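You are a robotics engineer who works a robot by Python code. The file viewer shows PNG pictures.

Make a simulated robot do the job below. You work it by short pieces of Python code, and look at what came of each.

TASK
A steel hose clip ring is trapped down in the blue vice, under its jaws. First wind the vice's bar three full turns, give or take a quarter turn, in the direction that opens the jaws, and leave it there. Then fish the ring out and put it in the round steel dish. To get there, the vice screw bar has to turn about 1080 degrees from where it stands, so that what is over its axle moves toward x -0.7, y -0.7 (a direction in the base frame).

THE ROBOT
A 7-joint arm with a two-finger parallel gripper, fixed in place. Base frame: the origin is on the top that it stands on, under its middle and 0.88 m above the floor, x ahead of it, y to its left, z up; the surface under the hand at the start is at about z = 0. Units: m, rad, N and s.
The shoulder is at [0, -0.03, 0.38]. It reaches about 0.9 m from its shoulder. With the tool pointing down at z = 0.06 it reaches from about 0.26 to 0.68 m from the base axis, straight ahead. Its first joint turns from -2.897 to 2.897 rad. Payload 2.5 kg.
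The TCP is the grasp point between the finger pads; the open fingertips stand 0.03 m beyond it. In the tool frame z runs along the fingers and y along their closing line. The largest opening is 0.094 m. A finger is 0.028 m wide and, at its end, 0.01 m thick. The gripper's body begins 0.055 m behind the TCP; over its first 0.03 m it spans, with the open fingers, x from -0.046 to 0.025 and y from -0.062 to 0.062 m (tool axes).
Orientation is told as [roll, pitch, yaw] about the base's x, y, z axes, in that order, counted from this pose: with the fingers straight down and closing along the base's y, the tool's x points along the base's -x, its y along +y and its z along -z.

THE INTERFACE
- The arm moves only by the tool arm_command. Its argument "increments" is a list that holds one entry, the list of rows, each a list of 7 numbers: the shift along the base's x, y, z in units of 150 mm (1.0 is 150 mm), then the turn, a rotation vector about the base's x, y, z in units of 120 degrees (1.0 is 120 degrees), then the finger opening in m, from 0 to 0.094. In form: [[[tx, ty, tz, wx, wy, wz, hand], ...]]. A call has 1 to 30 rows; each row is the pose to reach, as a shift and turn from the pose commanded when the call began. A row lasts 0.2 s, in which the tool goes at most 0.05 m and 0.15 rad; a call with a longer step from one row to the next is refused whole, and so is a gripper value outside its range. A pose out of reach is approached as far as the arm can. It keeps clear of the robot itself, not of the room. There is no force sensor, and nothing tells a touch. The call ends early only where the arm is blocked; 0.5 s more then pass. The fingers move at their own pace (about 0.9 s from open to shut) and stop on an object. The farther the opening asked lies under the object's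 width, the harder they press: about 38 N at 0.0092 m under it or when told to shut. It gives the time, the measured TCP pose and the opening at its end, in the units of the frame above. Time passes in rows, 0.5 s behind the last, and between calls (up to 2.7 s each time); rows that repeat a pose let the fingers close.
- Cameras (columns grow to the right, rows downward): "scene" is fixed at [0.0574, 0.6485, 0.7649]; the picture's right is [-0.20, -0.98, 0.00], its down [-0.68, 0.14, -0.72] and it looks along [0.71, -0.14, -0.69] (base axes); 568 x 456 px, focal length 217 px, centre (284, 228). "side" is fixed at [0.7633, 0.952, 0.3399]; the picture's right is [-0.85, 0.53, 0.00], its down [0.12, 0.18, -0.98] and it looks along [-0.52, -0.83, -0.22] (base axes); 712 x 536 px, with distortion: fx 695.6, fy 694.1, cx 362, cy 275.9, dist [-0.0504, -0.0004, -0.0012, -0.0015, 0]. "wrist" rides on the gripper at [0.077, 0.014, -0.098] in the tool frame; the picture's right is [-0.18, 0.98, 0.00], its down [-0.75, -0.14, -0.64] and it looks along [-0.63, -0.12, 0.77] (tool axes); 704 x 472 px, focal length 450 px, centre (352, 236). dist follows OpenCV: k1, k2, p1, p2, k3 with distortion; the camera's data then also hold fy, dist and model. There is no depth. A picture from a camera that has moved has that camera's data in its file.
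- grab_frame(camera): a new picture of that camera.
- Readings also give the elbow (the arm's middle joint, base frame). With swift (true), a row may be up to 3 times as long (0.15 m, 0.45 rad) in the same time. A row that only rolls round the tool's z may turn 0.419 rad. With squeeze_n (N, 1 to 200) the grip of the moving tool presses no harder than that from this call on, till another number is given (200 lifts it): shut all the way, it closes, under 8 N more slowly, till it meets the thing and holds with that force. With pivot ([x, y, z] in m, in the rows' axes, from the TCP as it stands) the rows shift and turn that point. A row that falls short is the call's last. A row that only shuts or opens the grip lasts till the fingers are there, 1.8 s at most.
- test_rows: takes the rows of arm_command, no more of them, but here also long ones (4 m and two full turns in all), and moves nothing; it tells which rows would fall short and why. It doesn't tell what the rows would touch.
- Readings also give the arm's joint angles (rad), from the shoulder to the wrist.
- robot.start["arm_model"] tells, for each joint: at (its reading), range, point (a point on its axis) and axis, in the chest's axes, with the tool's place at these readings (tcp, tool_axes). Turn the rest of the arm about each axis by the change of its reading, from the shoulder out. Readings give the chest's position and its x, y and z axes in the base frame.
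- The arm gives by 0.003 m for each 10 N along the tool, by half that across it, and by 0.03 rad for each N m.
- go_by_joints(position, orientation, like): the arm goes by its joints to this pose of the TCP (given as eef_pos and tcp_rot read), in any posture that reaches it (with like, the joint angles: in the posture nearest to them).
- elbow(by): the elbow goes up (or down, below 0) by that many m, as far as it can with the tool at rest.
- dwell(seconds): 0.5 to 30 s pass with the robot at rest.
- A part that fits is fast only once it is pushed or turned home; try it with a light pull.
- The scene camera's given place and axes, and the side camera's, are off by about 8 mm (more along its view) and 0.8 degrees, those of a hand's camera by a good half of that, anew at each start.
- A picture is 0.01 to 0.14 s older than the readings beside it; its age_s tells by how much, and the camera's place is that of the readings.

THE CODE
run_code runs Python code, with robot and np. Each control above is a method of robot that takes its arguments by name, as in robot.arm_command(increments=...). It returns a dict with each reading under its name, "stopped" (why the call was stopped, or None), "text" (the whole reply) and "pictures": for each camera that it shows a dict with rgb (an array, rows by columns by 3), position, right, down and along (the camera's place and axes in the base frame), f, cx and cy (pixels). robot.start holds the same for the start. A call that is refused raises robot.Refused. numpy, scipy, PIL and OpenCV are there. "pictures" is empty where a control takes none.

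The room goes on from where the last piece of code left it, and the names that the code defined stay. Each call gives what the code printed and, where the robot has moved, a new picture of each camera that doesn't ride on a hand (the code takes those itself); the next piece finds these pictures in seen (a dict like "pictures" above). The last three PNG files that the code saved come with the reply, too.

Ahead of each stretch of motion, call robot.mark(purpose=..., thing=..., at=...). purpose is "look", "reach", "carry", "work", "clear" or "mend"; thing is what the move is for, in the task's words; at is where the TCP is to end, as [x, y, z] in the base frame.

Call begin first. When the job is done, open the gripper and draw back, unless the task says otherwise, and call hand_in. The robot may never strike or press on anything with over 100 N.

Request:
begin()

```text
The code runs in /workdir/runs/start0.
clock: 0.0
eef_pos: [0.4385, 0.1602, 0.362]
tcp_rot: [0.001, 0.0, 0.001]
grip_width: 0.0942
joint angles: [-0.422, 0.408, -0.017, 1.698, 0.009, 1.035, 0.403]
elbow: [0.1627, 0.0432, 0.7031]
chest position: [0.0001, 0.0004, 0.3798]
chest axes: [[1.0, -0.0002, 0.0], [0.0002, 1.0, 0.0], [0.0, 0.0, 1.0]]
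at 0 s; pictures: scene, side
```

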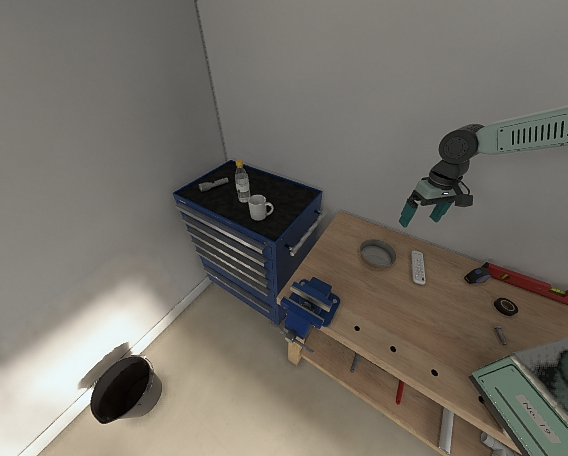

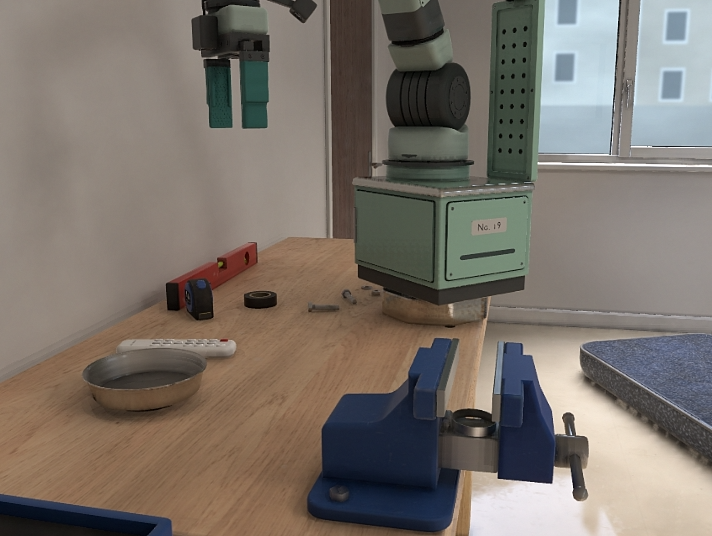

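```python
from PIL import Image
import numpy as np, cv2
print(robot.start.keys())
for k,v in robot.start.items():
    if k not in('pictures',): print(k, v)
P=robot.start['pictures']
for c in P:
    print(c,{k:v for k,v in P[c].items() if k!='rgb'})
w=robot.grab_frame(camera='wrist')
print(w.keys())
W=w['pictures']['wrist']; print({k:v for k,v in W.items() if k!='rgb'})
Image.fromarray(W['rgb']).save('w0.png')
def crop(img,x0,y0,x1,y1,s,name):
    im=Image.fromarray(img[y0:y1,x0:x1]).resize(((x1-x0)*s,(y1-y0)*s),Image.LANCZOS); im.save(name)
crop(P['side']['rgb'],290,320,610,536,4,'side_c.png')
crop(P['scene']['rgb'],260,225,420,365,7,'scene_c.png')
```

```text
dict_keys(['stopped', 'text', 'clock', 'eef_pos', 'tcp_rot', 'grip_width', 'joint angles', 'elbow', 'chest position', 'chest axes', 'pictures', 'arm_model'])
stopped None
text clock: 0.0
eef_pos: [0.4385, 0.1602, 0.362]
tcp_rot: [0.001, 0.0, 0.001]
grip_width: 0.0942
joint angles: [-0.422, 0.408, -0.017, 1.698, 0.009, 1.035, 0.403]
elbow: [0.1627, 0.0432, 0.7031]
chest position: [0.0001, 0.0004, 0.3798]
chest axes: [[1.0, -0.0002, 0.0], [0.0002, 1.0, 0.0], [0.0, 0.0, 1.0]]
clock 0.0
eef_pos [0.4385, 0.1602, 0.362]
tcp_rot [0.001, 0.0, 0.001]
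grip_width 0.0942
joint angles [-0.422, 0.408, -0.017, 1.698, 0.009, 1.035, 0.403]
elbow [0.1627, 0.0432, 0.7031]
chest position [0.0001, 0.0004, 0.3798]
chest axes [[1.0, -0.0002, 0.0], [0.0002, 1.0, 0.0], [0.0, 0.0, 1.0]]
arm_model {'at': [-0.42254, 0.40876, -0.01728, 1.69751, 0.00803, 1.03515, 0.40265], 'range': [[-2.86234, 2.86234], [-1.46608, 2.05949], [-2.56563, 2.56563], [0.03491, 2.56563], [-2.86234, 2.86234], [-2.00713, 2.00713], [-3.00197, 3.00197]], 'point': [[0.0, -0.03, -0.11], [0.0, -0.03, 0.0], [0.0398, -0.0121, 0.1007], [0.164, 0.043, 0.3208], [0.2635, 0.0857, 0.2999], [0.438, 0.16, 0.1874], [0.438, 0.16, 0.1174]], 'axis': [[0.0, 0.0, -1.0], [-0.4101, 0.9121, 0.0], [0.3625, 0.163, 0.9176], [-0.3955, 0.9184, -0.0069], [0.7913, 0.337, -0.5101], [-0.3918, 0.9201, 0.0], [0.0003, 0.0001, -1.0]], 'slides': [False, False, False, False, False, False, False], 'tcp': [0.4381, 0.16, -0.0176], 'tool_axes': [[-1.0, 0.0002, -0.0003], [0.0002, 1.0, 0.0001], [0.0003, 0.0001, -1.0]]}
scene {'position': array([0.0574, 0.6485, 0.7649]), 'right': array([-0.1991, -0.98  ,  0.    ]), 'down': array([-0.6792,  0.138 , -0.7209]), 'along': array([ 0.7064, -0.1435, -0.6931]), 'f': 216.6, 'cx': 284.0, 'cy': 228.0, 'age_s': 0.111}
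wrist {'position': array([0.3613, 0.1742, 0.4606]), 'right': array([0.1845, 0.9828, 0.0015]), 'down': array([ 0.754 , -0.1425,  0.6412]), 'along': array([ 0.6305, -0.1171, -0.7673]), 'f': 449.6, 'cx': 352.0, 'cy': 236.0, 'age_s': 0.031}
side {'position': array([0.7633, 0.952 , 0.3399]), 'right': array([-0.8469,  0.5317,  0.    ]), 'down': array([ 0.1156,  0.1841, -0.9761]), 'along': array([-0.519 , -0.8267, -0.2174]), 'f': 695.6, 'cx': 362.0, 'cy': 275.9, 'fy': 694.1, 'dist': array([-0.0504, -0.0004, -0.0012, -0.0015,  0.    ]), 'model': 'radial', 'age_s': 0.094}
dict_keys(['stopped', 'text', 'taken', 'pictures'])
{'position': array([0.3613, 0.1742, 0.4606]), 'right': array([0.1845, 0.9828, 0.0015]), 'down': array([ 0.754 , -0.1425,  0.6412]), 'along': array([ 0.6305, -0.1171, -0.7673]), 'f': 449.6, 'cx': 352.0, 'cy': 236.0, 'age_s': 0.031}
at 0 s; pictures: w0.png, side_c.png, scene_c.png
```

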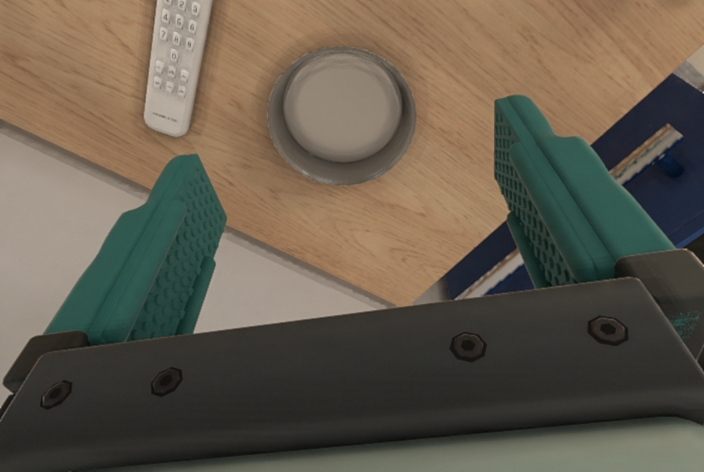

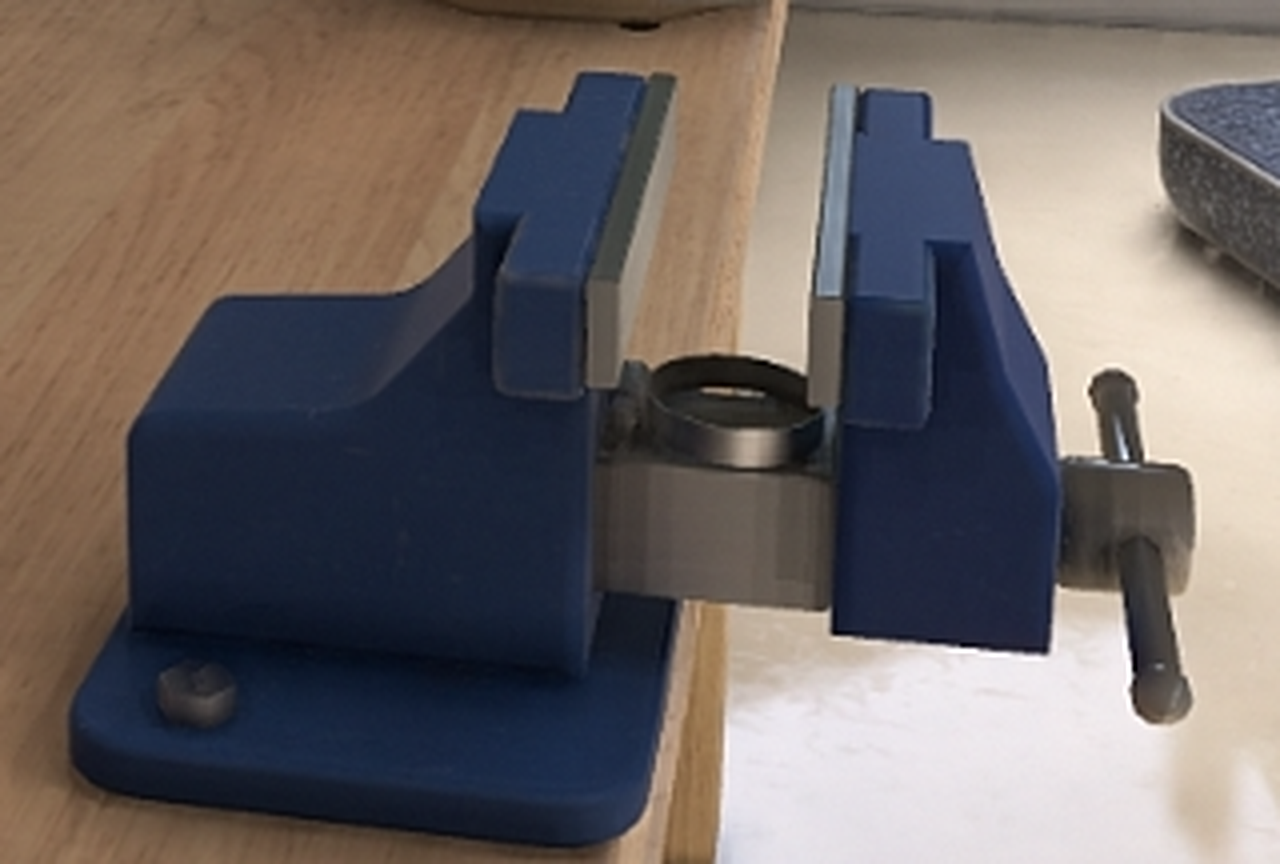

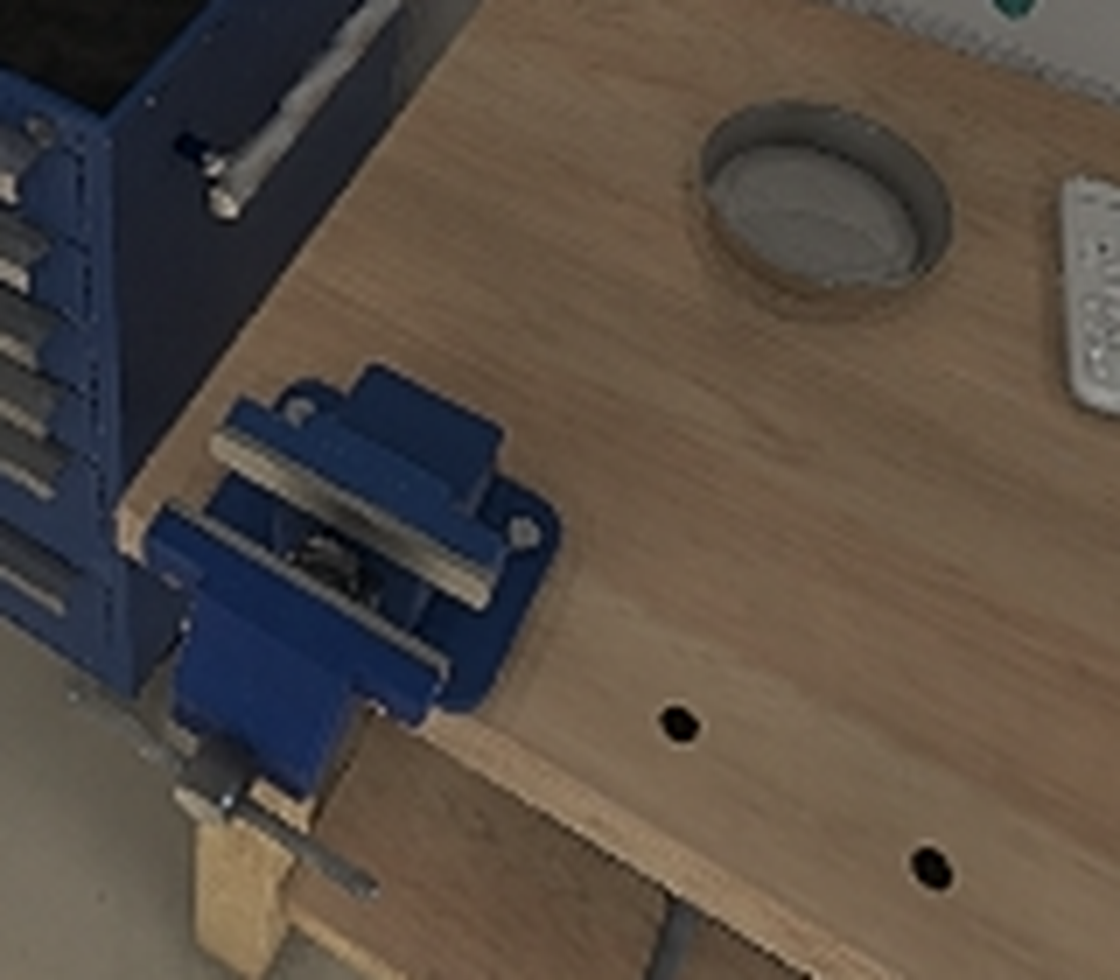

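```python
def ray(C,u,v):
    fy=C.get('fy',C['f'])
    if 'dist' in C:
        K=np.array([[C['f'],0,C['cx']],[0,fy,C['cy']],[0,0,1]])
        x,y=cv2.undistortPoints(np.array([[[u,v]]],float),K,np.array(C['dist']))[0,0]
    else:
        x=(u-C['cx'])/C['f'];y=(v-C['cy'])/fy
    d=C['right']*x+C['down']*y+C['along']
    return np.array(C['position']),d/np.linalg.norm(d)
def proj(C,p):
    d=np.asarray(p,float)-C['position']
    z=d@C['along'];x=d@C['right']/z;y=d@C['down']/z
    if 'dist' in C:
        k1,k2,p1,p2,k3=C['dist'];r2=x*x+y*y;s=1+k1*r2+k2*r2*r2
        x,y=x*s+2*p1*x*y+p2*(r2+2*x*x),y*s+p1*(r2+2*y*y)+2*p2*x*y
    return np.stack([C['cx']+C['f']*x,C['cy']+C.get('fy',C['f'])*y],-1)
def tri(*rs):
    A=np.zeros((3,3));b=np.zeros(3)
    for o,d in rs:
        M=np.eye(3)-np.outer(d,d);A+=M;b+=M@o
    p=np.linalg.solve(A,b)
    return p,[round(float(np.linalg.norm(np.cross(p-o,d))),4) for o,d in rs]
def onz(C,u,v,z):
    o,d=ray(C,u,v);return o+d*(z-o[2])/d[2]
np.set_printoptions(precision=4,suppress=True)
S=P['scene'];D=P['side']
sc=lambda x,y:(260+(x+.5)/7-.5,225+(y+.5)/7-.5)
sd=lambda x,y:(290+(x+.5)/4-.5,320+(y+.5)/4-.5)
for n,a,b in [('bar near',(75,697),(1162,697)),('bar far',(368,885),(1113,388)),('hub',(215,780),(1130,520)),('bolt',(300,410),(197,685)),('ring',(325,560),(735,390)),
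  ('fixjaw near',(218,437),(603,282)),('fixjaw far',(490,585),(663,76)),('mov near',(172,503),(828,297)),('mov far',(447,662),(845,87))]:
    print(n,*tri(ray(S,*sc(*a)),ray(D,*sd(*b))))
print('dish',*tri(ray(S,*sc(825,195)),ray(D,145,366),ray(W,341,115)))
print('dish',*tri(ray(D,145,366),ray(W,341,115)))
# gripper tips
print(proj(D,[0.4385,0.1602-0.052,0.332]),proj(D,[0.4385,0.1602+0.052,0.332]))
print(proj(S,[0.4385,0.1602-0.052,0.332]),proj(S,[0.4385,0.1602+0.052,0.332]))
print(proj(W,[0.4385,0.1602-0.052,0.332]),proj(W,[0.4385,0.1602+0.052,0.332]))
crop(D['rgb'],170,0,330,140,6,'a.png');crop(S['rgb'],390,160,490,240,10,'b.png')
```

```text
bar near [0.3536 0.6306 0.0526] [0.0044, 0.0044]
bar far [0.2492 0.5221 0.0534] [0.0026, 0.0026]
hub [0.3035 0.5763 0.0548] [0.0032, 0.0032]
bolt [0.4923 0.4862 0.0295] [0.0019, 0.0019]
ring [0.3746 0.5127 0.0835] [0.0047, 0.0047]
fixjaw near [0.4303 0.5472 0.128 ] [0.0048, 0.0048]
fixjaw far [0.3341 0.4476 0.1284] [0.0035, 0.0035]
mov near [0.3992 0.5767 0.1291] [0.0031, 0.0031]
mov far [0.304  0.4785 0.1296] [0.0021, 0.0021]
dish [0.5582 0.1314 0.0442] [0.0071, 0.0045, 0.0092]
dish [0.555  0.1263 0.0431] [0.0056, 0.0056]
[223.2332 128.1993] [256.962  128.8142]
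[435.9105 220.8579] [404.5606 225.609 ]
[204.6799 192.963 ] [513.7083 142.6675]
at 0 s; pictures: a.png, b.png
```

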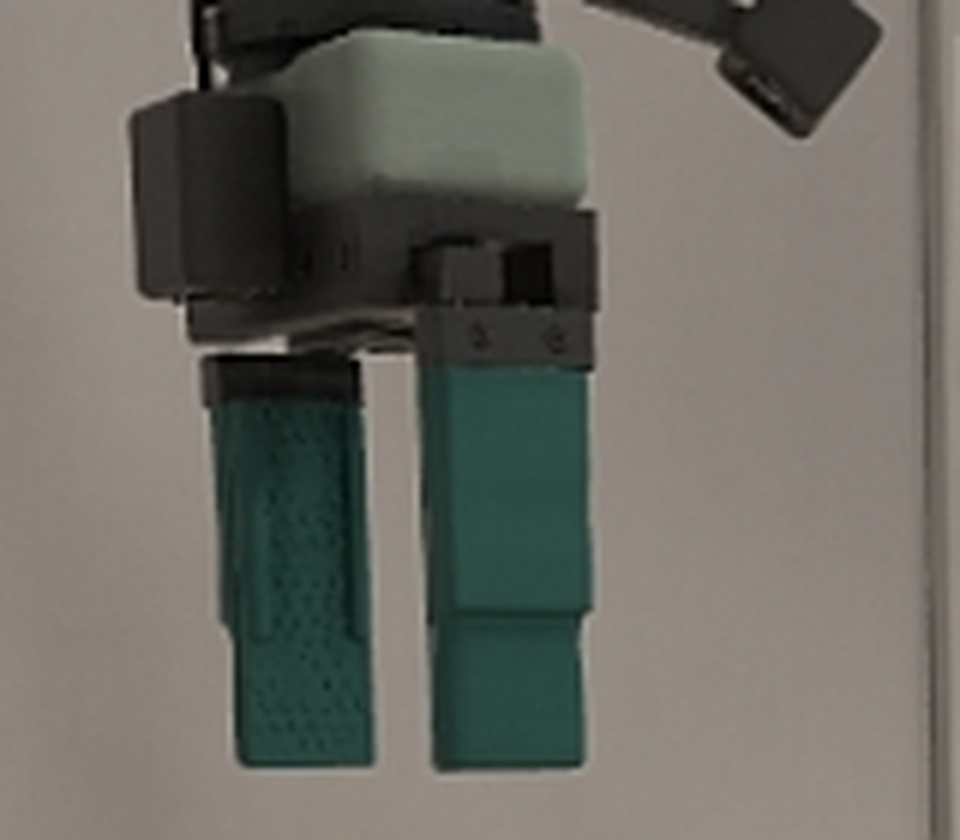

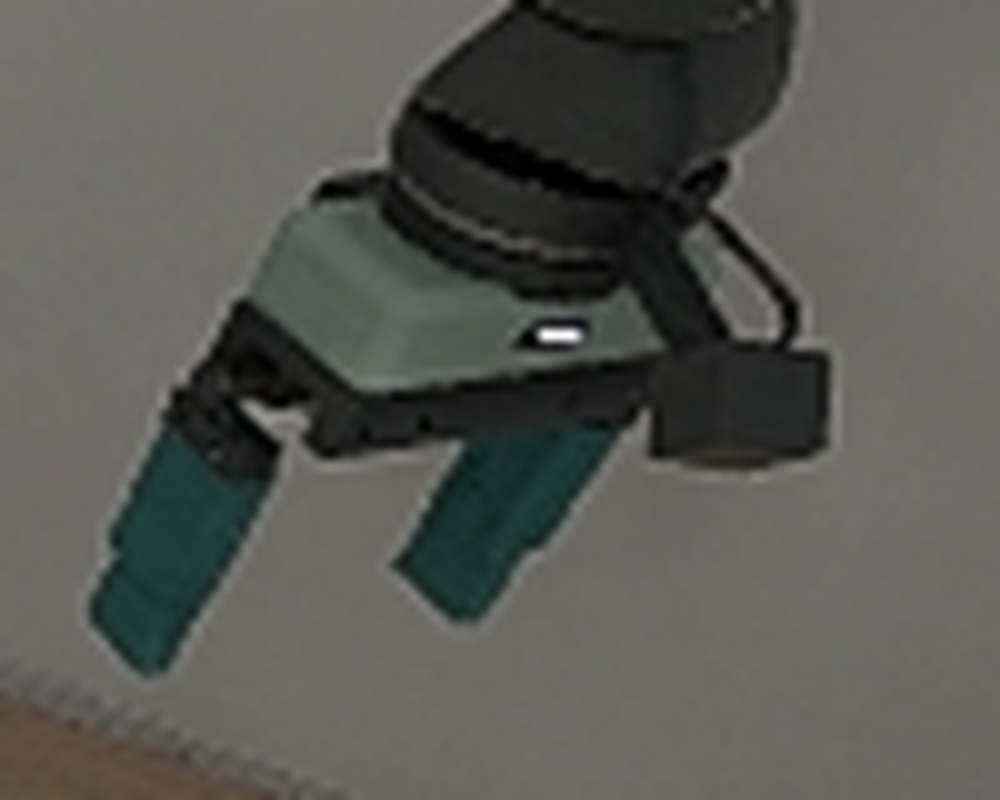

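```python
from scipy.spatial.transform import Rotation as Rot, Slerp
from scipy.optimize import least_squares, minimize
AM=robot.start['arm_model']; CH=np.array([0,0,0.38])
R0=np.diag([-1.,1,-1])
def fk(q):
    Rr=np.eye(3);t=np.zeros(3);pts=[]
    for i in range(7):
        a=np.array(AM['axis'][i]);a/=np.linalg.norm(a);p=np.array(AM['point'][i])
        pts.append(Rr@p+t+CH)
        Ri=Rot.from_rotvec(a*(q[i]-AM['at'][i])).as_matrix()
        t=t+Rr@(p-Ri@p);Rr=Rr@Ri
    return Rr@np.array(AM['tcp'])+t+CH,Rr@np.array(AM['tool_axes']).T,np.array(pts)
SH=np.array([0,-0.03,0.38])
def reach(p,R): return np.linalg.norm(p-0.205*R[:,2]-SH)
def Rof(r): return Rot.from_euler('xyz',r['tcp_rot']).as_matrix()@R0
yaw=np.radians(46); T=np.array([np.cos(yaw),np.sin(yaw),0]);N=np.array([-np.sin(yaw),np.cos(yaw),0]);Z=np.array([0,0,1.])
H=np.array([0.3015,0.5763,0.053])
# measure vice features by ray/plane in the side view
def ont(C,u,v,t,H_=None):
    o,d=ray(C,u,v);Hh=H if H_ is None else H_
    p=o+d*((t-(o-Hh)@T)/(d@T));return np.array([(p-Hh)@T,(p-Hh)@N,p[2]-Hh[2]])
for n,px,t in [('hub outer top',(1190,468),0),('hub outer bot',(1190,592),0),('hub inner',(1060,520),0),('ball L',(1131,697),.072),('ball R',(1193,697),.072),('rod L',(1127,620),.04),('rod R',(1170,620),.04),
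   ('jaw front bottom',(1050,652),.03),('jaw front knee',(1057,490),.03),('jaw back bottom',(834,634),.03),('jaw top front',(968,243),.03),('wing top front',(934,303),.069),('wing bot front',(930,427),.069),('ringL',(648,395),0),('ringR',(826,400),0),('slide top',(720,470),.025),('slide bot',(720,602),.025)]:
    print(n,ont(D,*sd(*px),t))
print('shoulder',(SH-H)@T,(SH-H)@N,(SH-H)@Z)
crop(D['rgb'],540,400,610,510,10,'a.png')
crop(D['rgb'],425,390,515,460,12,'b.png')
```

```text
hub outer top [-0.      0.0075  0.016 ]
hub outer bot [ 0.      0.0098 -0.0139]
hub inner [-0.     -0.0195  0.0009]
ball L [ 0.072  -0.0095 -0.0013]
ball R [ 0.072   0.0023 -0.    ]
rod L [ 0.04   -0.0078 -0.0012]
rod R [ 0.04    0.0008 -0.0004]
jaw front bottom [ 0.03   -0.0221 -0.0157]
jaw front knee [ 0.03   -0.0232  0.0223]
jaw back bottom [ 0.03   -0.068  -0.0161]
jaw top front [ 0.03   -0.0448  0.0764]
wing top front [ 0.069  -0.0524  0.0781]
wing bot front [ 0.069  -0.0517  0.0519]
ringL [-0.     -0.1122  0.0231]
ringR [-0.     -0.0724  0.0254]
slide top [ 0.025  -0.0943  0.018 ]
slide bot [ 0.025  -0.0931 -0.0137]
shoulder -0.6455752196387119 -0.2042904202071868 0.327
at 0 s; pictures: a.png, b.png
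```

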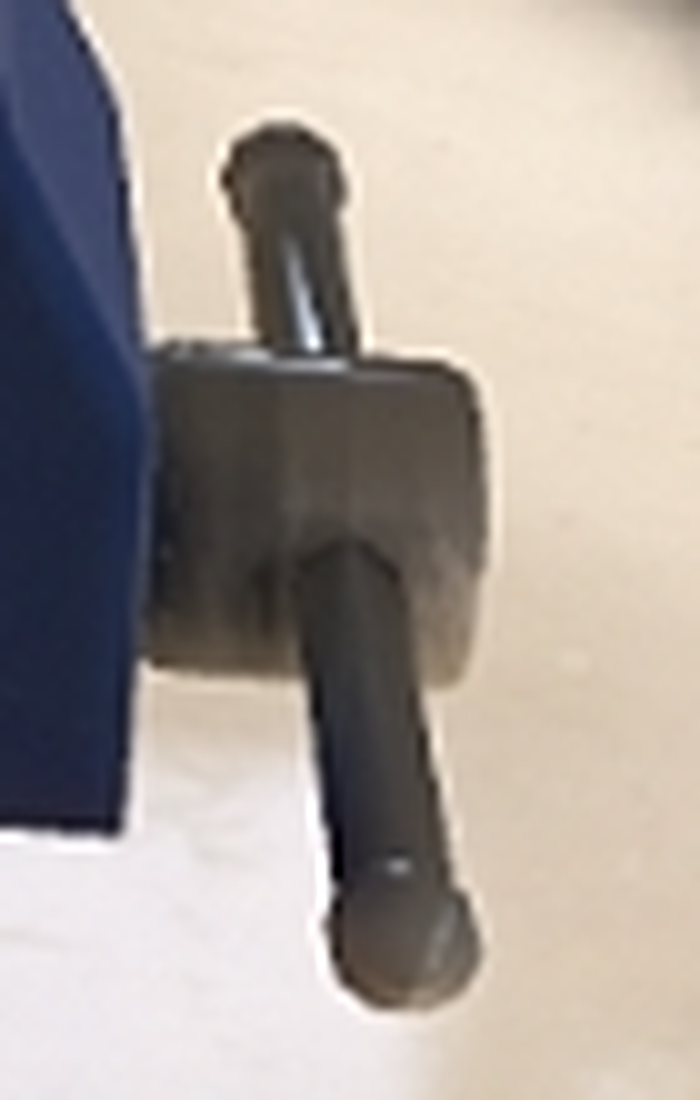

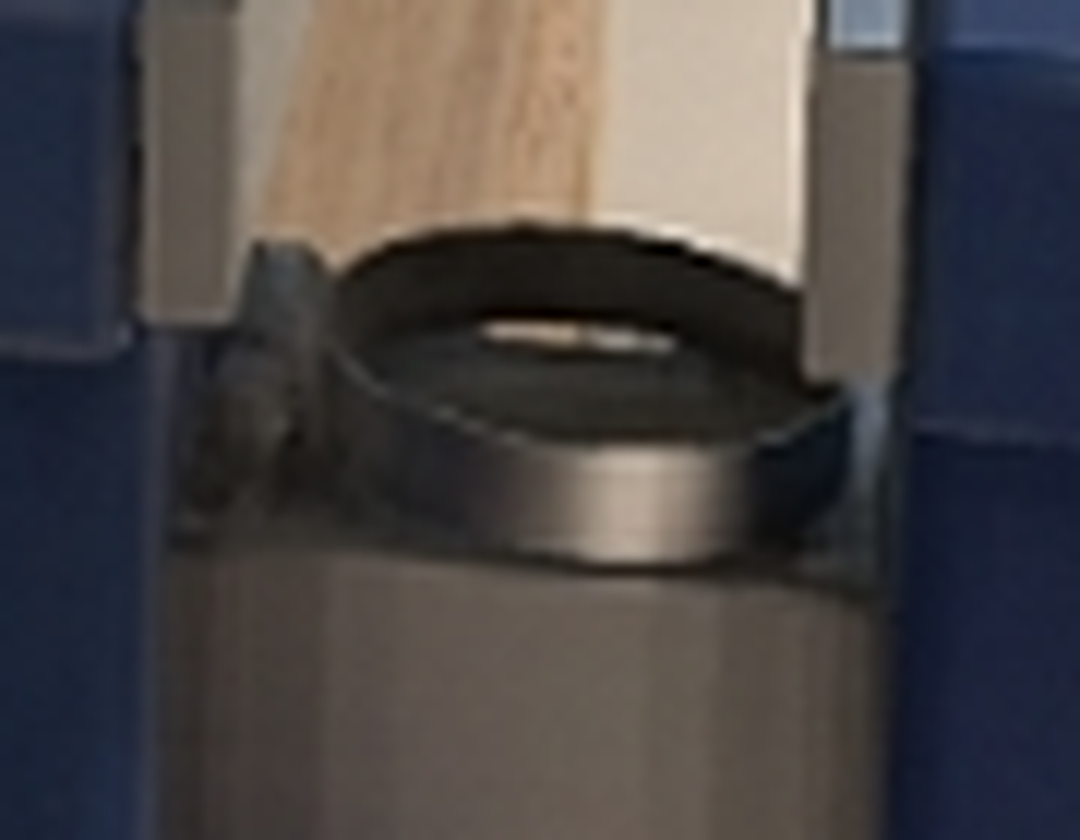

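```python
def boxpts(x0,x1,y0,y1,z0,z1,s=0.003):
    g=[np.linspace(a,b,max(2,int(np.ceil((b-a)/s))+1)) for a,b in((x0,x1),(y0,y1),(z0,z1))]
    G=np.stack(np.meshgrid(*g,indexing='ij'),-1)
    m=np.zeros(G.shape[:3],bool);m[[0,-1]]=1;m[:,[0,-1]]=1;m[:,:,[0,-1]]=1
    return G[m]
TIP=boxpts(-.014,.014,-.0105,.0105,0.001,.03,.0015)
FING=np.vstack([boxpts(-.015,.015,-.016,.016,-.044,.001,.002),boxpts(-.016,.016,-.021,.021,-.055,-.044)])
BODY=boxpts(-.046,.025,-.055,.055,-.13,-.055,.005)
def sbox(p,lo,hi):
    c=(np.array(lo)+hi)/2;h=(np.array(hi)-lo)/2;q=np.abs(p-c)-h
    return np.linalg.norm(np.maximum(q,0),axis=1)+np.minimum(q.max(1),0)
def scyl(p,r,n0,n1):
    q=np.stack([np.hypot(p[:,0],p[:,2])-r,np.abs(p[:,1]-(n0+n1)/2)-(n1-n0)/2],1)
    return np.linalg.norm(np.maximum(q,0),axis=1)+np.minimum(q.max(1),0)
def sbar(p,th):
    b=np.array([-np.sin(th),0,np.cos(th)]);s=np.clip(p@b,-.073,.073)
    return np.minimum(np.linalg.norm(p-s[:,None]*b,axis=1)-.0045,np.minimum(np.linalg.norm(p-.073*b,axis=1),np.linalg.norm(p+.073*b,axis=1))-.006)
def svice(p):
    return np.minimum.reduce([scyl(p,.015,-.0185,.012),sbox(p,[-.033,-.065,-.02],[.033,-.0185,.03]),sbox(p,[-.033,-.065,0],[.033,-.028,.08]),sbox(p,[-.072,-.07,.05],[.072,-.047,.08])])
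def Rv(al,be,ga=0):   # tool axes in vice frame (t,n,z)
    e=np.array([np.cos(be),0,-np.sin(be)]);n=np.array([0,1.,0])
    z=np.cos(al)*e-np.sin(al)*n;x=np.sin(al)*e+np.cos(al)*n
    return np.stack([x,np.cross(z,x),z],1)@Rot.from_rotvec([0,0,ga]).as_matrix()
def crank(psi,al,be,Rr,poke,ga=0):
    R=Rv(al,be,ga)
    c=np.array([-np.sin(psi)*Rr,-poke,np.cos(psi)*Rr])   # deepest edge of the fingertips
    return c-R@np.array([-.014,0,.03]),R
def evalc(p,R,psi):
    tp=TIP@R.T+p;fp=FING@R.T+p;bp=BODY@R.T+p
    ths=psi+np.radians(np.arange(40,-10,-1.))
    th=None
    for t_ in ths:
        if sbar(np.vstack([tp,fp]),t_).min()<0: th=t_;break
    V=np.stack([T,N,Z],1)
    return (np.degrees(th-psi) if th is not None else np.nan, svice(np.vstack([tp,fp,bp])).min(), min(sbar(bp,th).min(),1) if th is not None else 0, sbar(fp,th).min() if th is not None else 0, reach(H+V@p,V@R))
for al,be in[(35,26),(38,26),(40,26)]:
    print(al,be)
    for ps in range(0,360,30):
        p,R=crank(np.radians(ps),np.radians(al),np.radians(be),.056,.008)
        print(ps,np.array(evalc(p,R,np.radians(ps))))
```

```text
35 26
0 [22.      0.0196  0.0501  0.0033  0.6194]
30 [18.      0.0139  0.055   0.0019  0.6004]
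60 [16.      0.0168  0.0617  0.0062  0.5924]
90 [17.      0.0212  0.0719  0.0178  0.5979]
120 [14.      0.0151  0.0796  0.0243  0.6152]
150 [13.      0.0217  0.0786  0.028   0.6389]
180 [16.      0.0193  0.0413  0.0193  0.6624]
210 [16.      0.0053  0.01    0.0065  0.6797]
240 [18.      0.0061  0.0101  0.0033  0.6867]
270 [23.      0.0042  0.0123  0.0033  0.6819]
300 [22.      0.015   0.048   0.0033  0.6663]
330 [22.      0.0139  0.0528  0.0021  0.6436]
38 26
0 [21.      0.0196  0.0514  0.0046  0.6312]
30 [18.      0.0139  0.0554  0.0031  0.6123]
60 [16.      0.0168  0.0618  0.0064  0.6043]
90 [17.      0.0211  0.0717  0.0176  0.6098]
120 [15.      0.0151  0.0801  0.0247  0.627 ]
150 [14.      0.0218  0.078   0.0279  0.6506]
180 [17.      0.0193  0.0417  0.0196  0.6741]
210 [17.      0.007   0.0147  0.0075  0.6913]
240 [18.      0.0084  0.0147  0.0046  0.6983]
270 [21.      0.0063  0.0155  0.0046  0.6935]
300 [20.      0.0151  0.0482  0.0046  0.678 ]
330 [20.      0.0139  0.0551  0.0031  0.6553]
40 26
0 [20.      0.0196  0.0525  0.0051  0.6392]
30 [18.      0.0139  0.0557  0.0039  0.6203]
60 [16.      0.0168  0.062   0.0067  0.6124]
90 [18.      0.0203  0.0722  0.0184  0.6178]
120 [15.      0.0151  0.0797  0.0244  0.635 ]
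150 [14.      0.0218  0.0777  0.0274  0.6586]
180 [18.      0.0193  0.0419  0.02    0.6819]
210 [17.      0.0082  0.0177  0.0081  0.6991]
240 [17.      0.01    0.0177  0.0054  0.7061]
270 [21.      0.0076  0.0182  0.0054  0.7013]
300 [19.      0.0151  0.0485  0.0054  0.6859]
330 [19.      0.0139  0.0564  0.0039  0.6632]
at 0 s; pictures: none, as the robot has not moved
```

```python
cmd={'p':np.array([0.4382,0.1601,0.3622]),'R':R0.copy(),'g':0.094}
def mkrows(poses):
    rows=[]
    for p,R,g in poses:
        rows.append([*((np.asarray(p)-cmd['p'])/.15),*(Rot.from_matrix(R@cmd['R'].T).as_rotvec()/np.radians(120)),float(g)])
    return [[[float(x) for x in r] for r in rows]]
def steps(poses):
    ps=[(cmd['p'],cmd['R'],0)]+list(poses)
    return (max(np.linalg.norm(a[0]-b[0]) for a,b in zip(ps,ps[1:])),max(Rot.from_matrix(a[1]@b[1].T).magnitude() for a,b in zip(ps,ps[1:])),max(reach(a[0],a[1]) for a in ps),len(poses))
log=[]
def go(poses,**kw):
    r=robot.arm_command(increments=mkrows(poses),**kw)
    p,R,g=poses[-1];cmd.update(p=np.array(p),R=R.copy(),g=g)
    print(r['text']);print('err',np.array(r['eef_pos'])-p,Rot.from_matrix(Rof(r)@R.T).as_rotvec(),'stopped',r['stopped'])
    return r
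def snap(r):
    d={c:robot.grab_frame(camera=c)['pictures'][c] for c in('wrist','side','scene')};d['r']=r;d['cmd']=dict(cmd);log.append(d);return d
def ease(s): return s*s*(3-2*s)
def bez(pts,s):
    pts=[np.array(p,float) for p in pts]
    while len(pts)>1: pts=[a*(1-s)+b*s for a,b in zip(pts,pts[1:])]
    return pts[0]
def path(ctrl,R1,g1,n,rs=(0,1),gs=(0,1)):
    sl=Slerp([0,1],Rot.from_matrix([cmd['R'],R1]));out=[]
    for i in range(1,n+1):
        u=i/n;s=0.35*u+0.65*ease(u)
        a=np.clip((u-rs[0])/(rs[1]-rs[0]),0,1);a=0.4*a+0.6*ease(a)
        b=np.clip((u-gs[0])/(gs[1]-gs[0]),0,1)
        out.append((bez([cmd['p']]+list(ctrl),s),sl(a).as_matrix(),cmd['g']*(1-b)+g1*b))
    return out
V=np.stack([T,N,Z],1)
AL,BE=np.radians(35),np.radians(28)
RC=Rv(AL,BE)
def tcp_of(c): return H+V@(np.array(c)-RC@np.array([-.014,0,.03]))
pre=tcp_of([-.058,0.006,0.045])
poses=path([pre+[0.06,-0.08,0.26],pre+[-0.015,0.015,0.12],pre],V@RC,0.0,21,rs=(0,.9),gs=(.2,.25))
print(pre,steps(poses))
print(robot.test_rows(increments=mkrows(poses))['text'])
for p,R,g in poses:
    pts=(np.vstack([TIP,FING,BODY])@R.T+p-H)@V
    print(V.T@(p-H),round(svice(pts).min(),3),round(sbar(pts,np.pi/2).min(),3),round(reach(p,R),3))
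```

```text
[0.2261 0.5482 0.1058] (np.float64(0.041045771815225465), 0.1093565718796839, np.float64(0.587941061534942), 21)
would fall short: row 17, 18, 19, 20, 21 (row 17: joint 5, 6, 7 at its end (1 is at the shoulder); short by 0.02 m and 0.087 rad; another posture of the arm reaches the last pose)
[-0.1973 -0.3674  0.3092] 0.366 0.459 0.506
[-0.1878 -0.3406  0.3087] 0.342 0.436 0.498
[-0.1767 -0.3085  0.307 ] 0.313 0.408 0.49
[-0.1645 -0.2728  0.3038] 0.282 0.379 0.481
[-0.1519 -0.235   0.2986] 0.251 0.348 0.474
[-0.1395 -0.1966  0.2911] 0.221 0.318 0.469
[-0.1276 -0.159   0.281 ] 0.193 0.288 0.466
[-0.1167 -0.1231  0.2685] 0.167 0.26 0.466
[-0.107  -0.0901  0.2535] 0.144 0.231 0.47
[-0.0986 -0.0605  0.2365] 0.124 0.205 0.476
[-0.0916 -0.0349  0.2178] 0.106 0.182 0.486
[-0.0859 -0.0134  0.1978] 0.093 0.16 0.497
[-0.0815  0.0038  0.1772] 0.08 0.14 0.511
[-0.0783  0.0169  0.1565] 0.068 0.122 0.525
[-0.076   0.0263  0.1363] 0.056 0.106 0.539
[-0.0744  0.0324  0.1172] 0.049 0.09 0.553
[-0.0735  0.0357  0.0996] 0.045 0.075 0.565
[-0.0729  0.037   0.0841] 0.042 0.061 0.576
[-0.0727  0.0368  0.0709] 0.041 0.049 0.583
[-0.0726  0.0358  0.0603] 0.04 0.039 0.586
[-0.0726  0.0347  0.0528] 0.038 0.031 0.588
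at 0 s; pictures: scene, side
```

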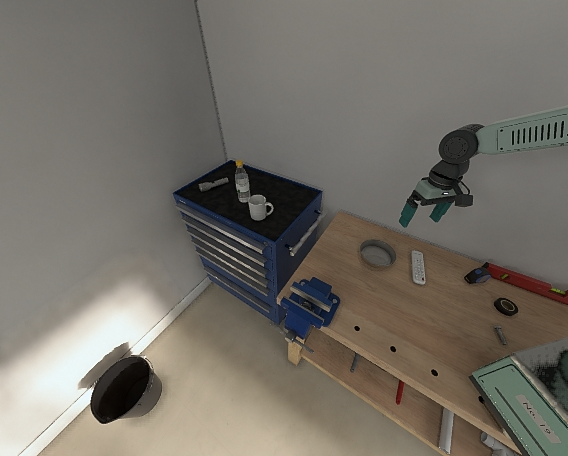

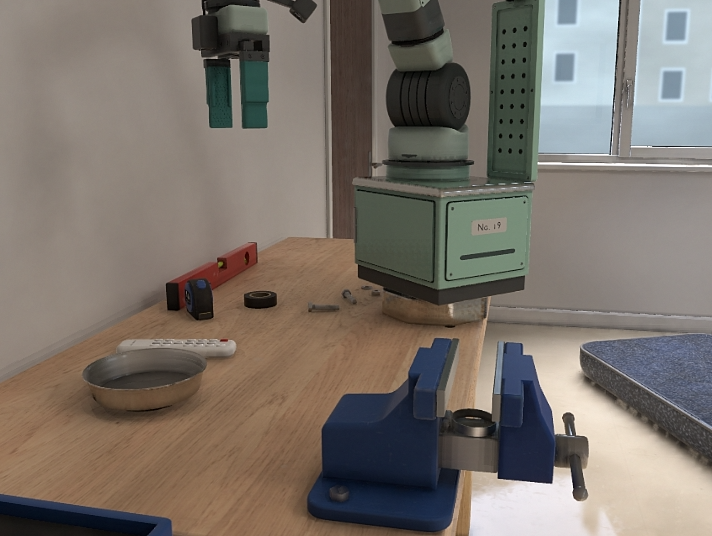

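```python
RNG=np.array(AM['range'])
def ik(p,R,q0,it=60):
    q=np.array(q0,float)
    for _ in range(it):
        pp,RR,_p=fk(q);e=np.r_[p-pp,Rot.from_matrix(R@RR.T).as_rotvec()*.3]
        if np.linalg.norm(e)<2e-5:break
        J=np.zeros((6,7))
        for i in range(7):
            dq=q.copy();dq[i]+=1e-5;p2,R2,_p=fk(dq);J[:,i]=np.r_[p2-pp,Rot.from_matrix(R2@RR.T).as_rotvec()*.3]/1e-5
        d=J.T@np.linalg.solve(J@J.T+1e-5*np.eye(6),e);q+=d*min(1,.2/np.abs(d).max())
    return q,np.linalg.norm(e)
q0=np.array(AM['at'])
for ga in[0,-30,-45,-90,30,45,90]:
    Rg=Rv(AL,BE,np.radians(ga))
    ps=path([pre+[0.06,-0.08,0.26],pre+[-0.015,0.015,0.12],pre],V@Rg,0.0,24,rs=(0,.9),gs=(.2,.25))
    q=q0
    for p,R,g in ps:q,e=ik(p,R,q)
    print(ga,'xtool(v)',Rg[:,0],q,round(e,4),robot.test_rows(increments=mkrows(ps))['text'])
```

```text
0 xtool(v) [ 0.5064  0.8192 -0.2693] [-2.0742  1.6298 -1.0622  1.3381 -0.1264  0.5537  3.1801] 0.0 would fall short: row 19, 20, 21, 22, 23, 24 (row 19: joint 5, 6, 7 at its end (1 is at the shoulder); short by 0.014 m and 0.052 rad; another posture of the arm reaches the last pose)
-30 xtool(v) [ 0.2039  0.7094 -0.6747] [-1.984   1.5026 -0.8448  1.3382 -0.5778  0.6145  2.9541] 0.0 every row is in reach
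-45 xtool(v) [ 0.0261  0.5792 -0.8147] [-1.9342  1.4521 -0.7421  1.3382 -0.7531  0.6633  2.7967] 0.0 every row is in reach
-90 xtool(v) [-0.4695  0.     -0.8829] [-1.7941  1.3547 -0.4835  1.3385 -1.0979  0.8146  2.1801] 0.0 every row is in reach
30 xtool(v) [0.6733 0.7094 0.2083] [-2.1393  1.7842 -1.2862  1.3382  0.3849  0.5781  3.3565] 0.0 would fall short: row 15, 16, 17, 18, 19, 20, 21, 22, 23, 24 (row 15: joint 5, 6, 7 at its end (1 is at the shoulder); short by 0.005 m and 0.035 rad; another posture of the arm reaches the last pose)
45 xtool(v) [0.6901 0.5792 0.4339] [-2.1606  1.8754 -1.4106  1.3382  0.6385  0.6294  3.4576] 0.0 would fall short: row 14, 15, 16, 17, 18, 19, 20, 21, 22, 23, 24 (row 14: joint 5, 6, 7 at its end (1 is at the shoulder); short by 0.005 m and 0.035 rad; another posture of the arm reaches the last pose)
90 xtool(v) [0.4695 0.     0.8829] [-1.6401  1.299  -0.2249  1.3387  1.7886 -0.9821  2.257 ] 0.0 every row is in reach
at 0 s; pictures: scene, side
```

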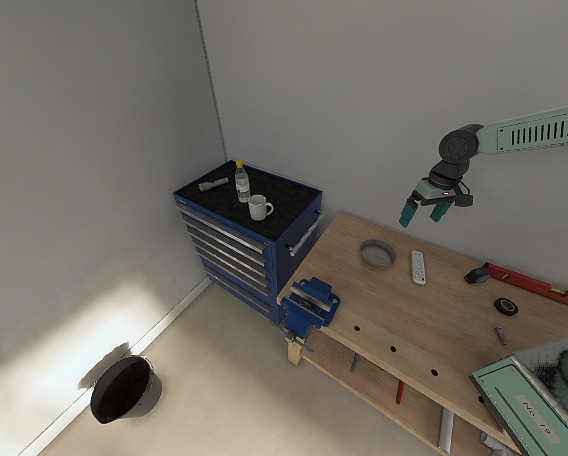

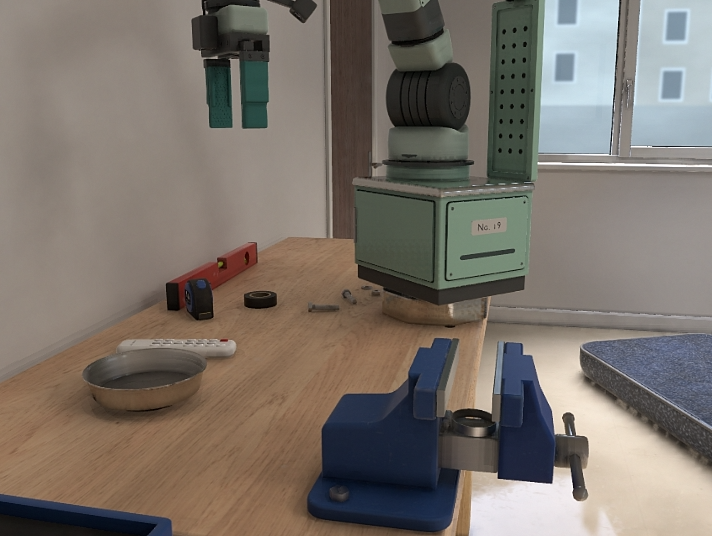

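```python
BODY=boxpts(-.046,.025,-.062,.062,-.13,-.055,.005)
CAM=boxpts(.05,.105,-.02,.045,-.13,-.075,.005)
RC=Rv(AL,BE,-np.pi/2);print(RC)
EDGE=np.array([0,-.0105*np.sign(RC[1,1]),.03]);print(EDGE)
def tv(c): return np.array(c)-RC@EDGE
def tcp_of(c): return H+V@tv(c)
def circ(ps,r,n): return np.array([-np.sin(np.radians(ps))*r,n,np.cos(np.radians(ps))*r])
for ps in range(-45,200,15):
    print(ps,np.array(evalc(tv(circ(ps,.054,-.010)),RC,np.radians(ps))))
pre=tcp_of([-.054,0.0,0.038])
poses=path([pre+[0.05,-0.06,0.26],pre+[-0.025,0.025,0.13],pre],V@RC,0.0,20,rs=(0,.9),gs=(.2,.25))
print(pre,steps(poses))
print(robot.test_rows(increments=mkrows(poses))['text'])
for p,R,g in poses:
    pts=(np.vstack([TIP,FING,BODY,CAM])@R.T+p-H)@V
    print(V.T@(p-H),round(svice(pts).min(),3),round(sbar(pts,np.pi/2).min(),3),round(reach(p,R),3))
```

```text
[[-0.4695  0.5064  0.7233]
 [ 0.      0.8192 -0.5736]
 [-0.8829 -0.2693 -0.3846]]
[ 0.     -0.0105  0.03  ]
-45 [40.      0.0085  0.037  -0.0003  0.6512]
-30 [40.      0.0096  0.0349 -0.0001  0.6396]
-15 [37.      0.013   0.0374 -0.0003  0.6277]
0 [33.      0.0144  0.0418 -0.0006  0.6162]
15 [29.      0.013   0.0466 -0.0006  0.6059]
30 [25.      0.0096  0.0514 -0.0008  0.5977]
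45 [20.      0.012   0.0559  0.0015  0.5921]
60 [21.      0.0137  0.061   0.0093  0.5896]
75 [22.      0.0152  0.0675  0.0168  0.5905]
90 [21.      0.0167  0.0732  0.0214  0.5947]
105 [19.      0.0152  0.0776  0.0243  0.6017]
120 [17.      0.0111  0.0812  0.0267  0.6112]
135 [14.      0.0103  0.0831  0.0277  0.6222]
150 [17.      0.0167  0.0761  0.0281  0.634 ]
165 [20.      0.0212  0.0598  0.0249  0.6458]
180 [21.      0.0177  0.0393  0.0197  0.6568]
195 [22.      0.0095  0.0141  0.0134  0.6663]
[0.234  0.5436 0.0997] (np.float64(0.044028119606979395), 0.08951236173132768, np.float64(0.5862858888584731), 20)
every row is in reach
[-0.1962 -0.3654  0.3088] 0.365 0.457 0.507
[-0.1854 -0.3358  0.3077] 0.338 0.432 0.501
[-0.1726 -0.3004  0.3054] 0.307 0.402 0.496
[-0.1589 -0.2614  0.3013] 0.274 0.37 0.494
[-0.145  -0.2205  0.295 ] 0.24 0.337 0.494
[-0.1314 -0.1795  0.2862] 0.208 0.304 0.498
[-0.1189 -0.14    0.2748] 0.178 0.272 0.504
[-0.1076 -0.1032  0.2608] 0.153 0.243 0.512
[-0.098  -0.0702  0.2444] 0.132 0.216 0.521
[-0.0901 -0.0417  0.2258] 0.113 0.191 0.531
[-0.0838 -0.018   0.2055] 0.097 0.168 0.54
[-0.079   0.0007  0.1841] 0.081 0.146 0.549
[-0.0756  0.0145  0.1623] 0.068 0.126 0.556
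[-0.0733  0.0239  0.1405] 0.057 0.107 0.563
[-0.0718  0.0294  0.1196] 0.048 0.089 0.569
[-0.071   0.0318  0.1   ] 0.042 0.071 0.574
[-0.0705  0.0317  0.0825] 0.037 0.055 0.579
[-0.0704  0.0302  0.0674] 0.035 0.041 0.582
[-0.0704  0.0279  0.0554] 0.033 0.029 0.585
[-0.0704  0.0258  0.0467] 0.029 0.02 0.586
at 0 s; pictures: scene, side
```

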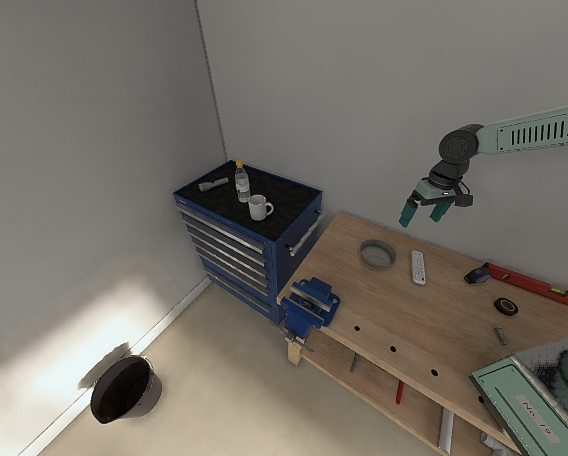

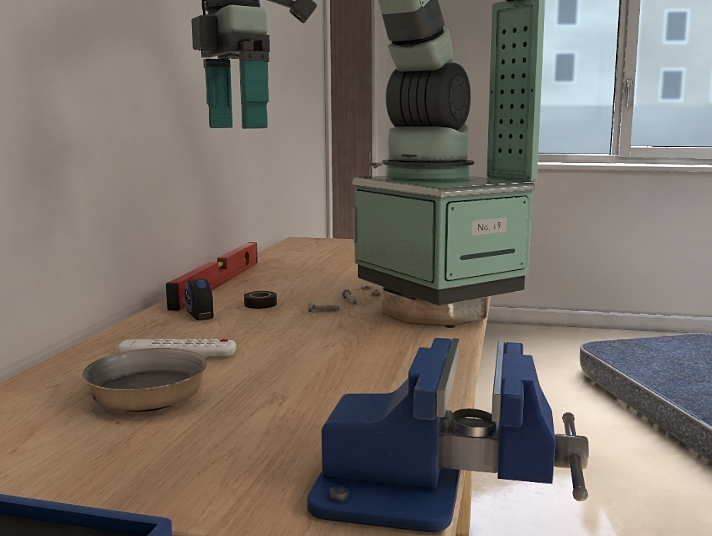

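```python
robot.mark(purpose='reach',thing="vice's bar",at=[float(x) for x in pre])
r=go(poses);d=snap(r)
Image.fromarray(d['wrist']['rgb']).save('w.png')
crop(d['side']['rgb'],480,330,712,536,5,'a.png');crop(d['scene']['rgb'],260,270,400,390,8,'b.png')
```

```text
clock: 4.5
eef_pos: [0.2331, 0.5441, 0.0997]
tcp_rot: [-0.608, -1.083, 0.8]
grip_width: 0.0
joint angles: [-1.801, 1.372, -0.515, 1.347, -1.086, 0.782, 2.192]
elbow: [-0.0665, 0.3289, 0.4208]
joints allow a turn about the tool's z of: [0.698, -5.236]
chest position: [0.0001, 0.0004, 0.3798]
chest axes: [[1.0, 0.0, 0.0], [0.0, 1.0, 0.0], [0.0, 0.0, 1.0]]
err [-0.0009  0.0005 -0.    ] [ 0.0016  0.0003 -0.0003] stopped None
at 4 s; pictures: scene, side, w.png, a.png, b.png
```

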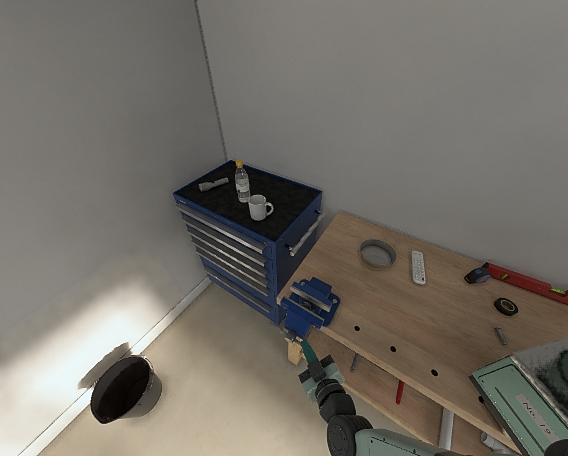

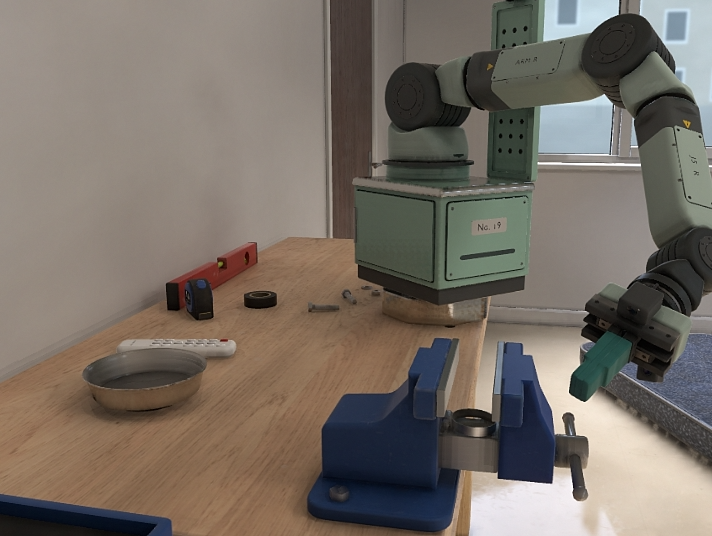

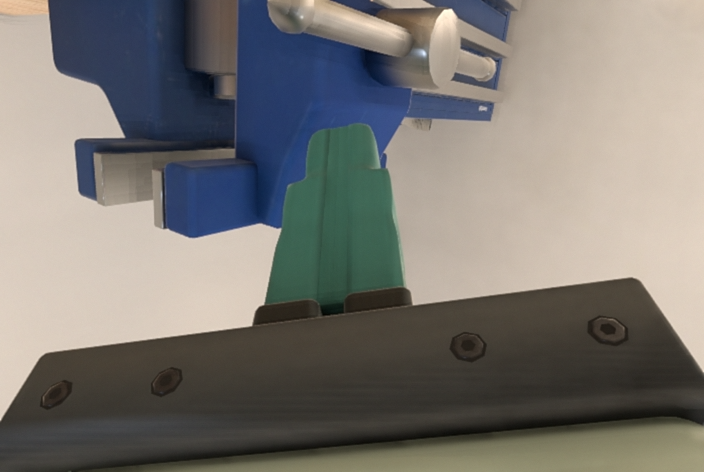

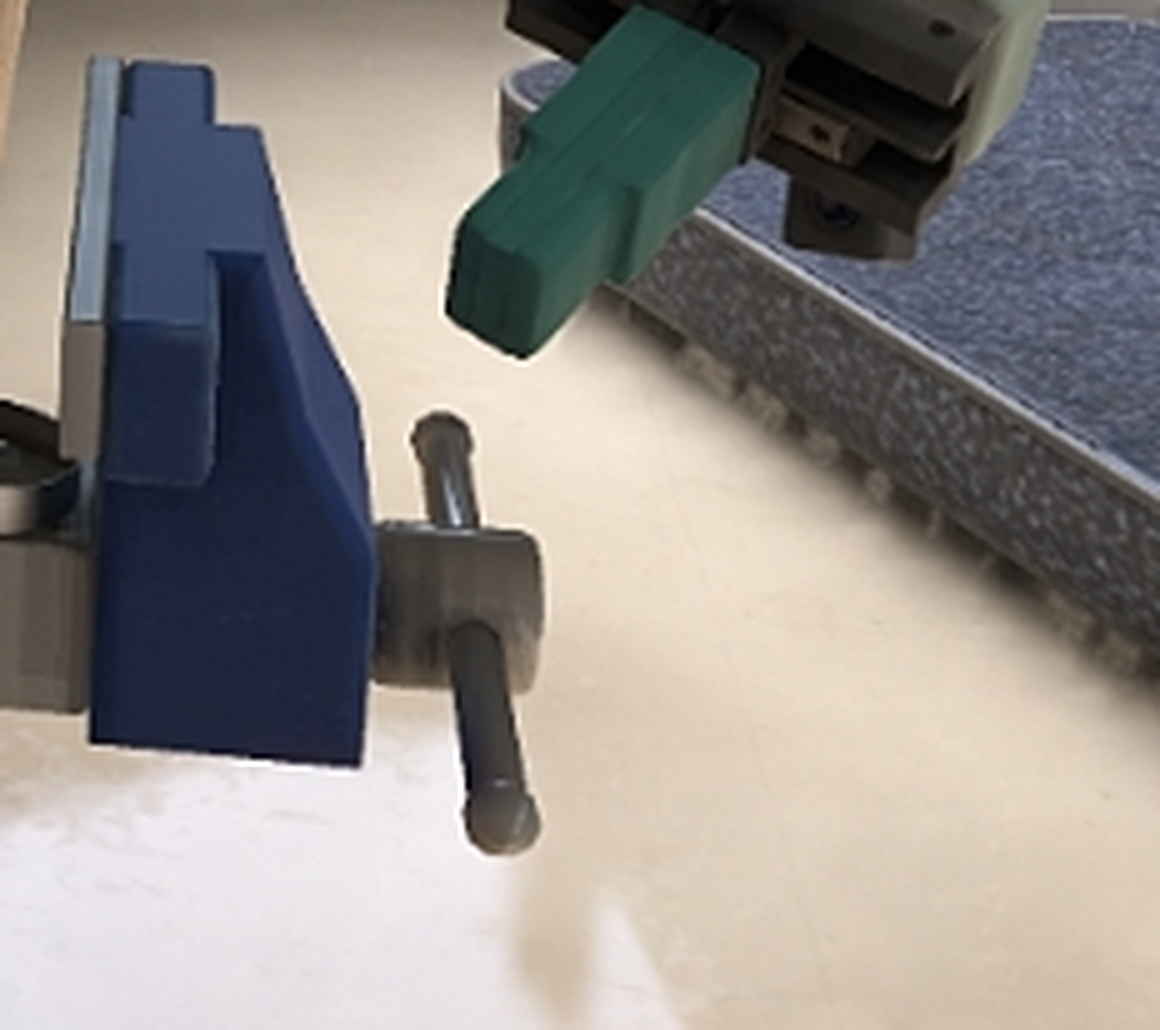

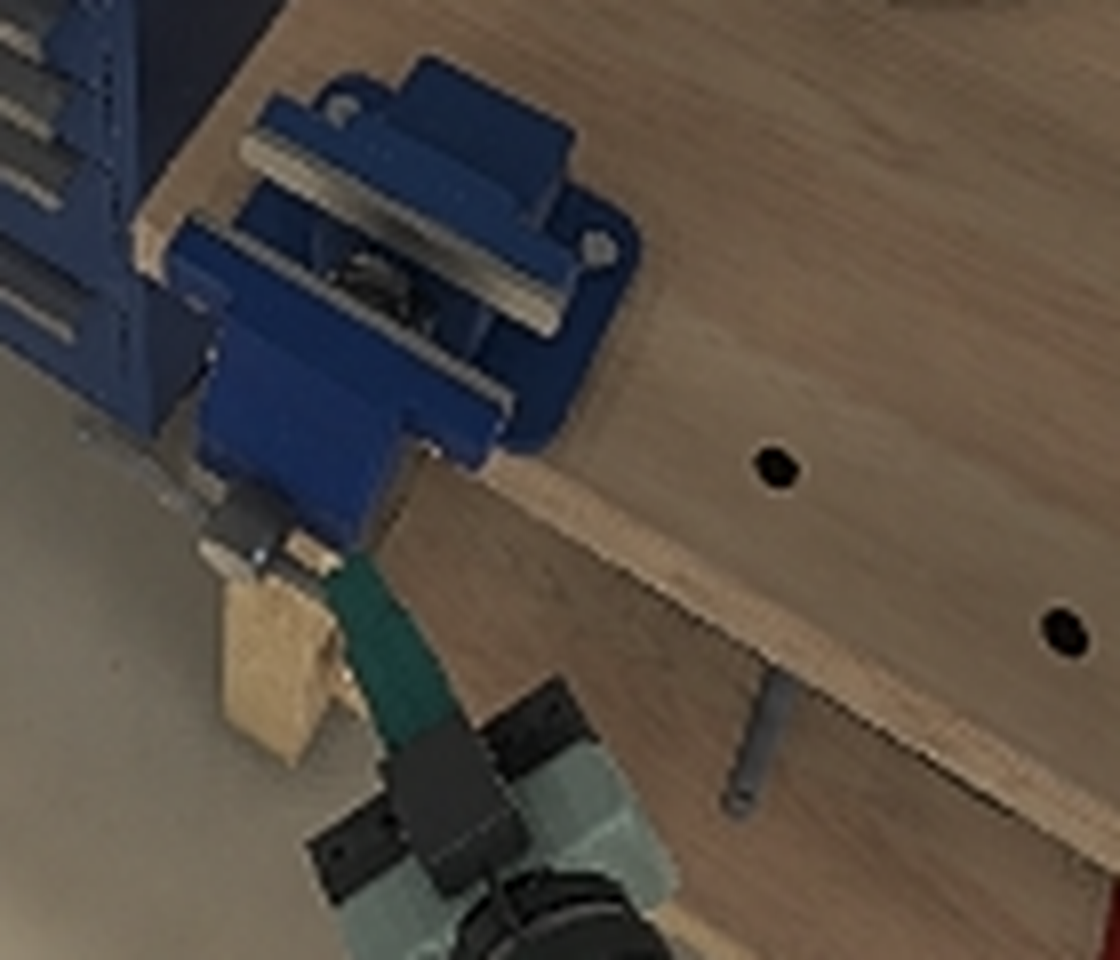

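```python
crop(d['wrist']['rgb'],250,0,520,200,5,'a.png');crop(d['wrist']['rgb'],60,60,300,250,5,'b.png')
im=np.hstack([W['rgb'][80:250,150:260],W['rgb'][80:250,470:580]]);crop(im,0,0,220,170,5,'c.png')
```

```text
at 4 s; pictures: a.png, b.png, c.png
```

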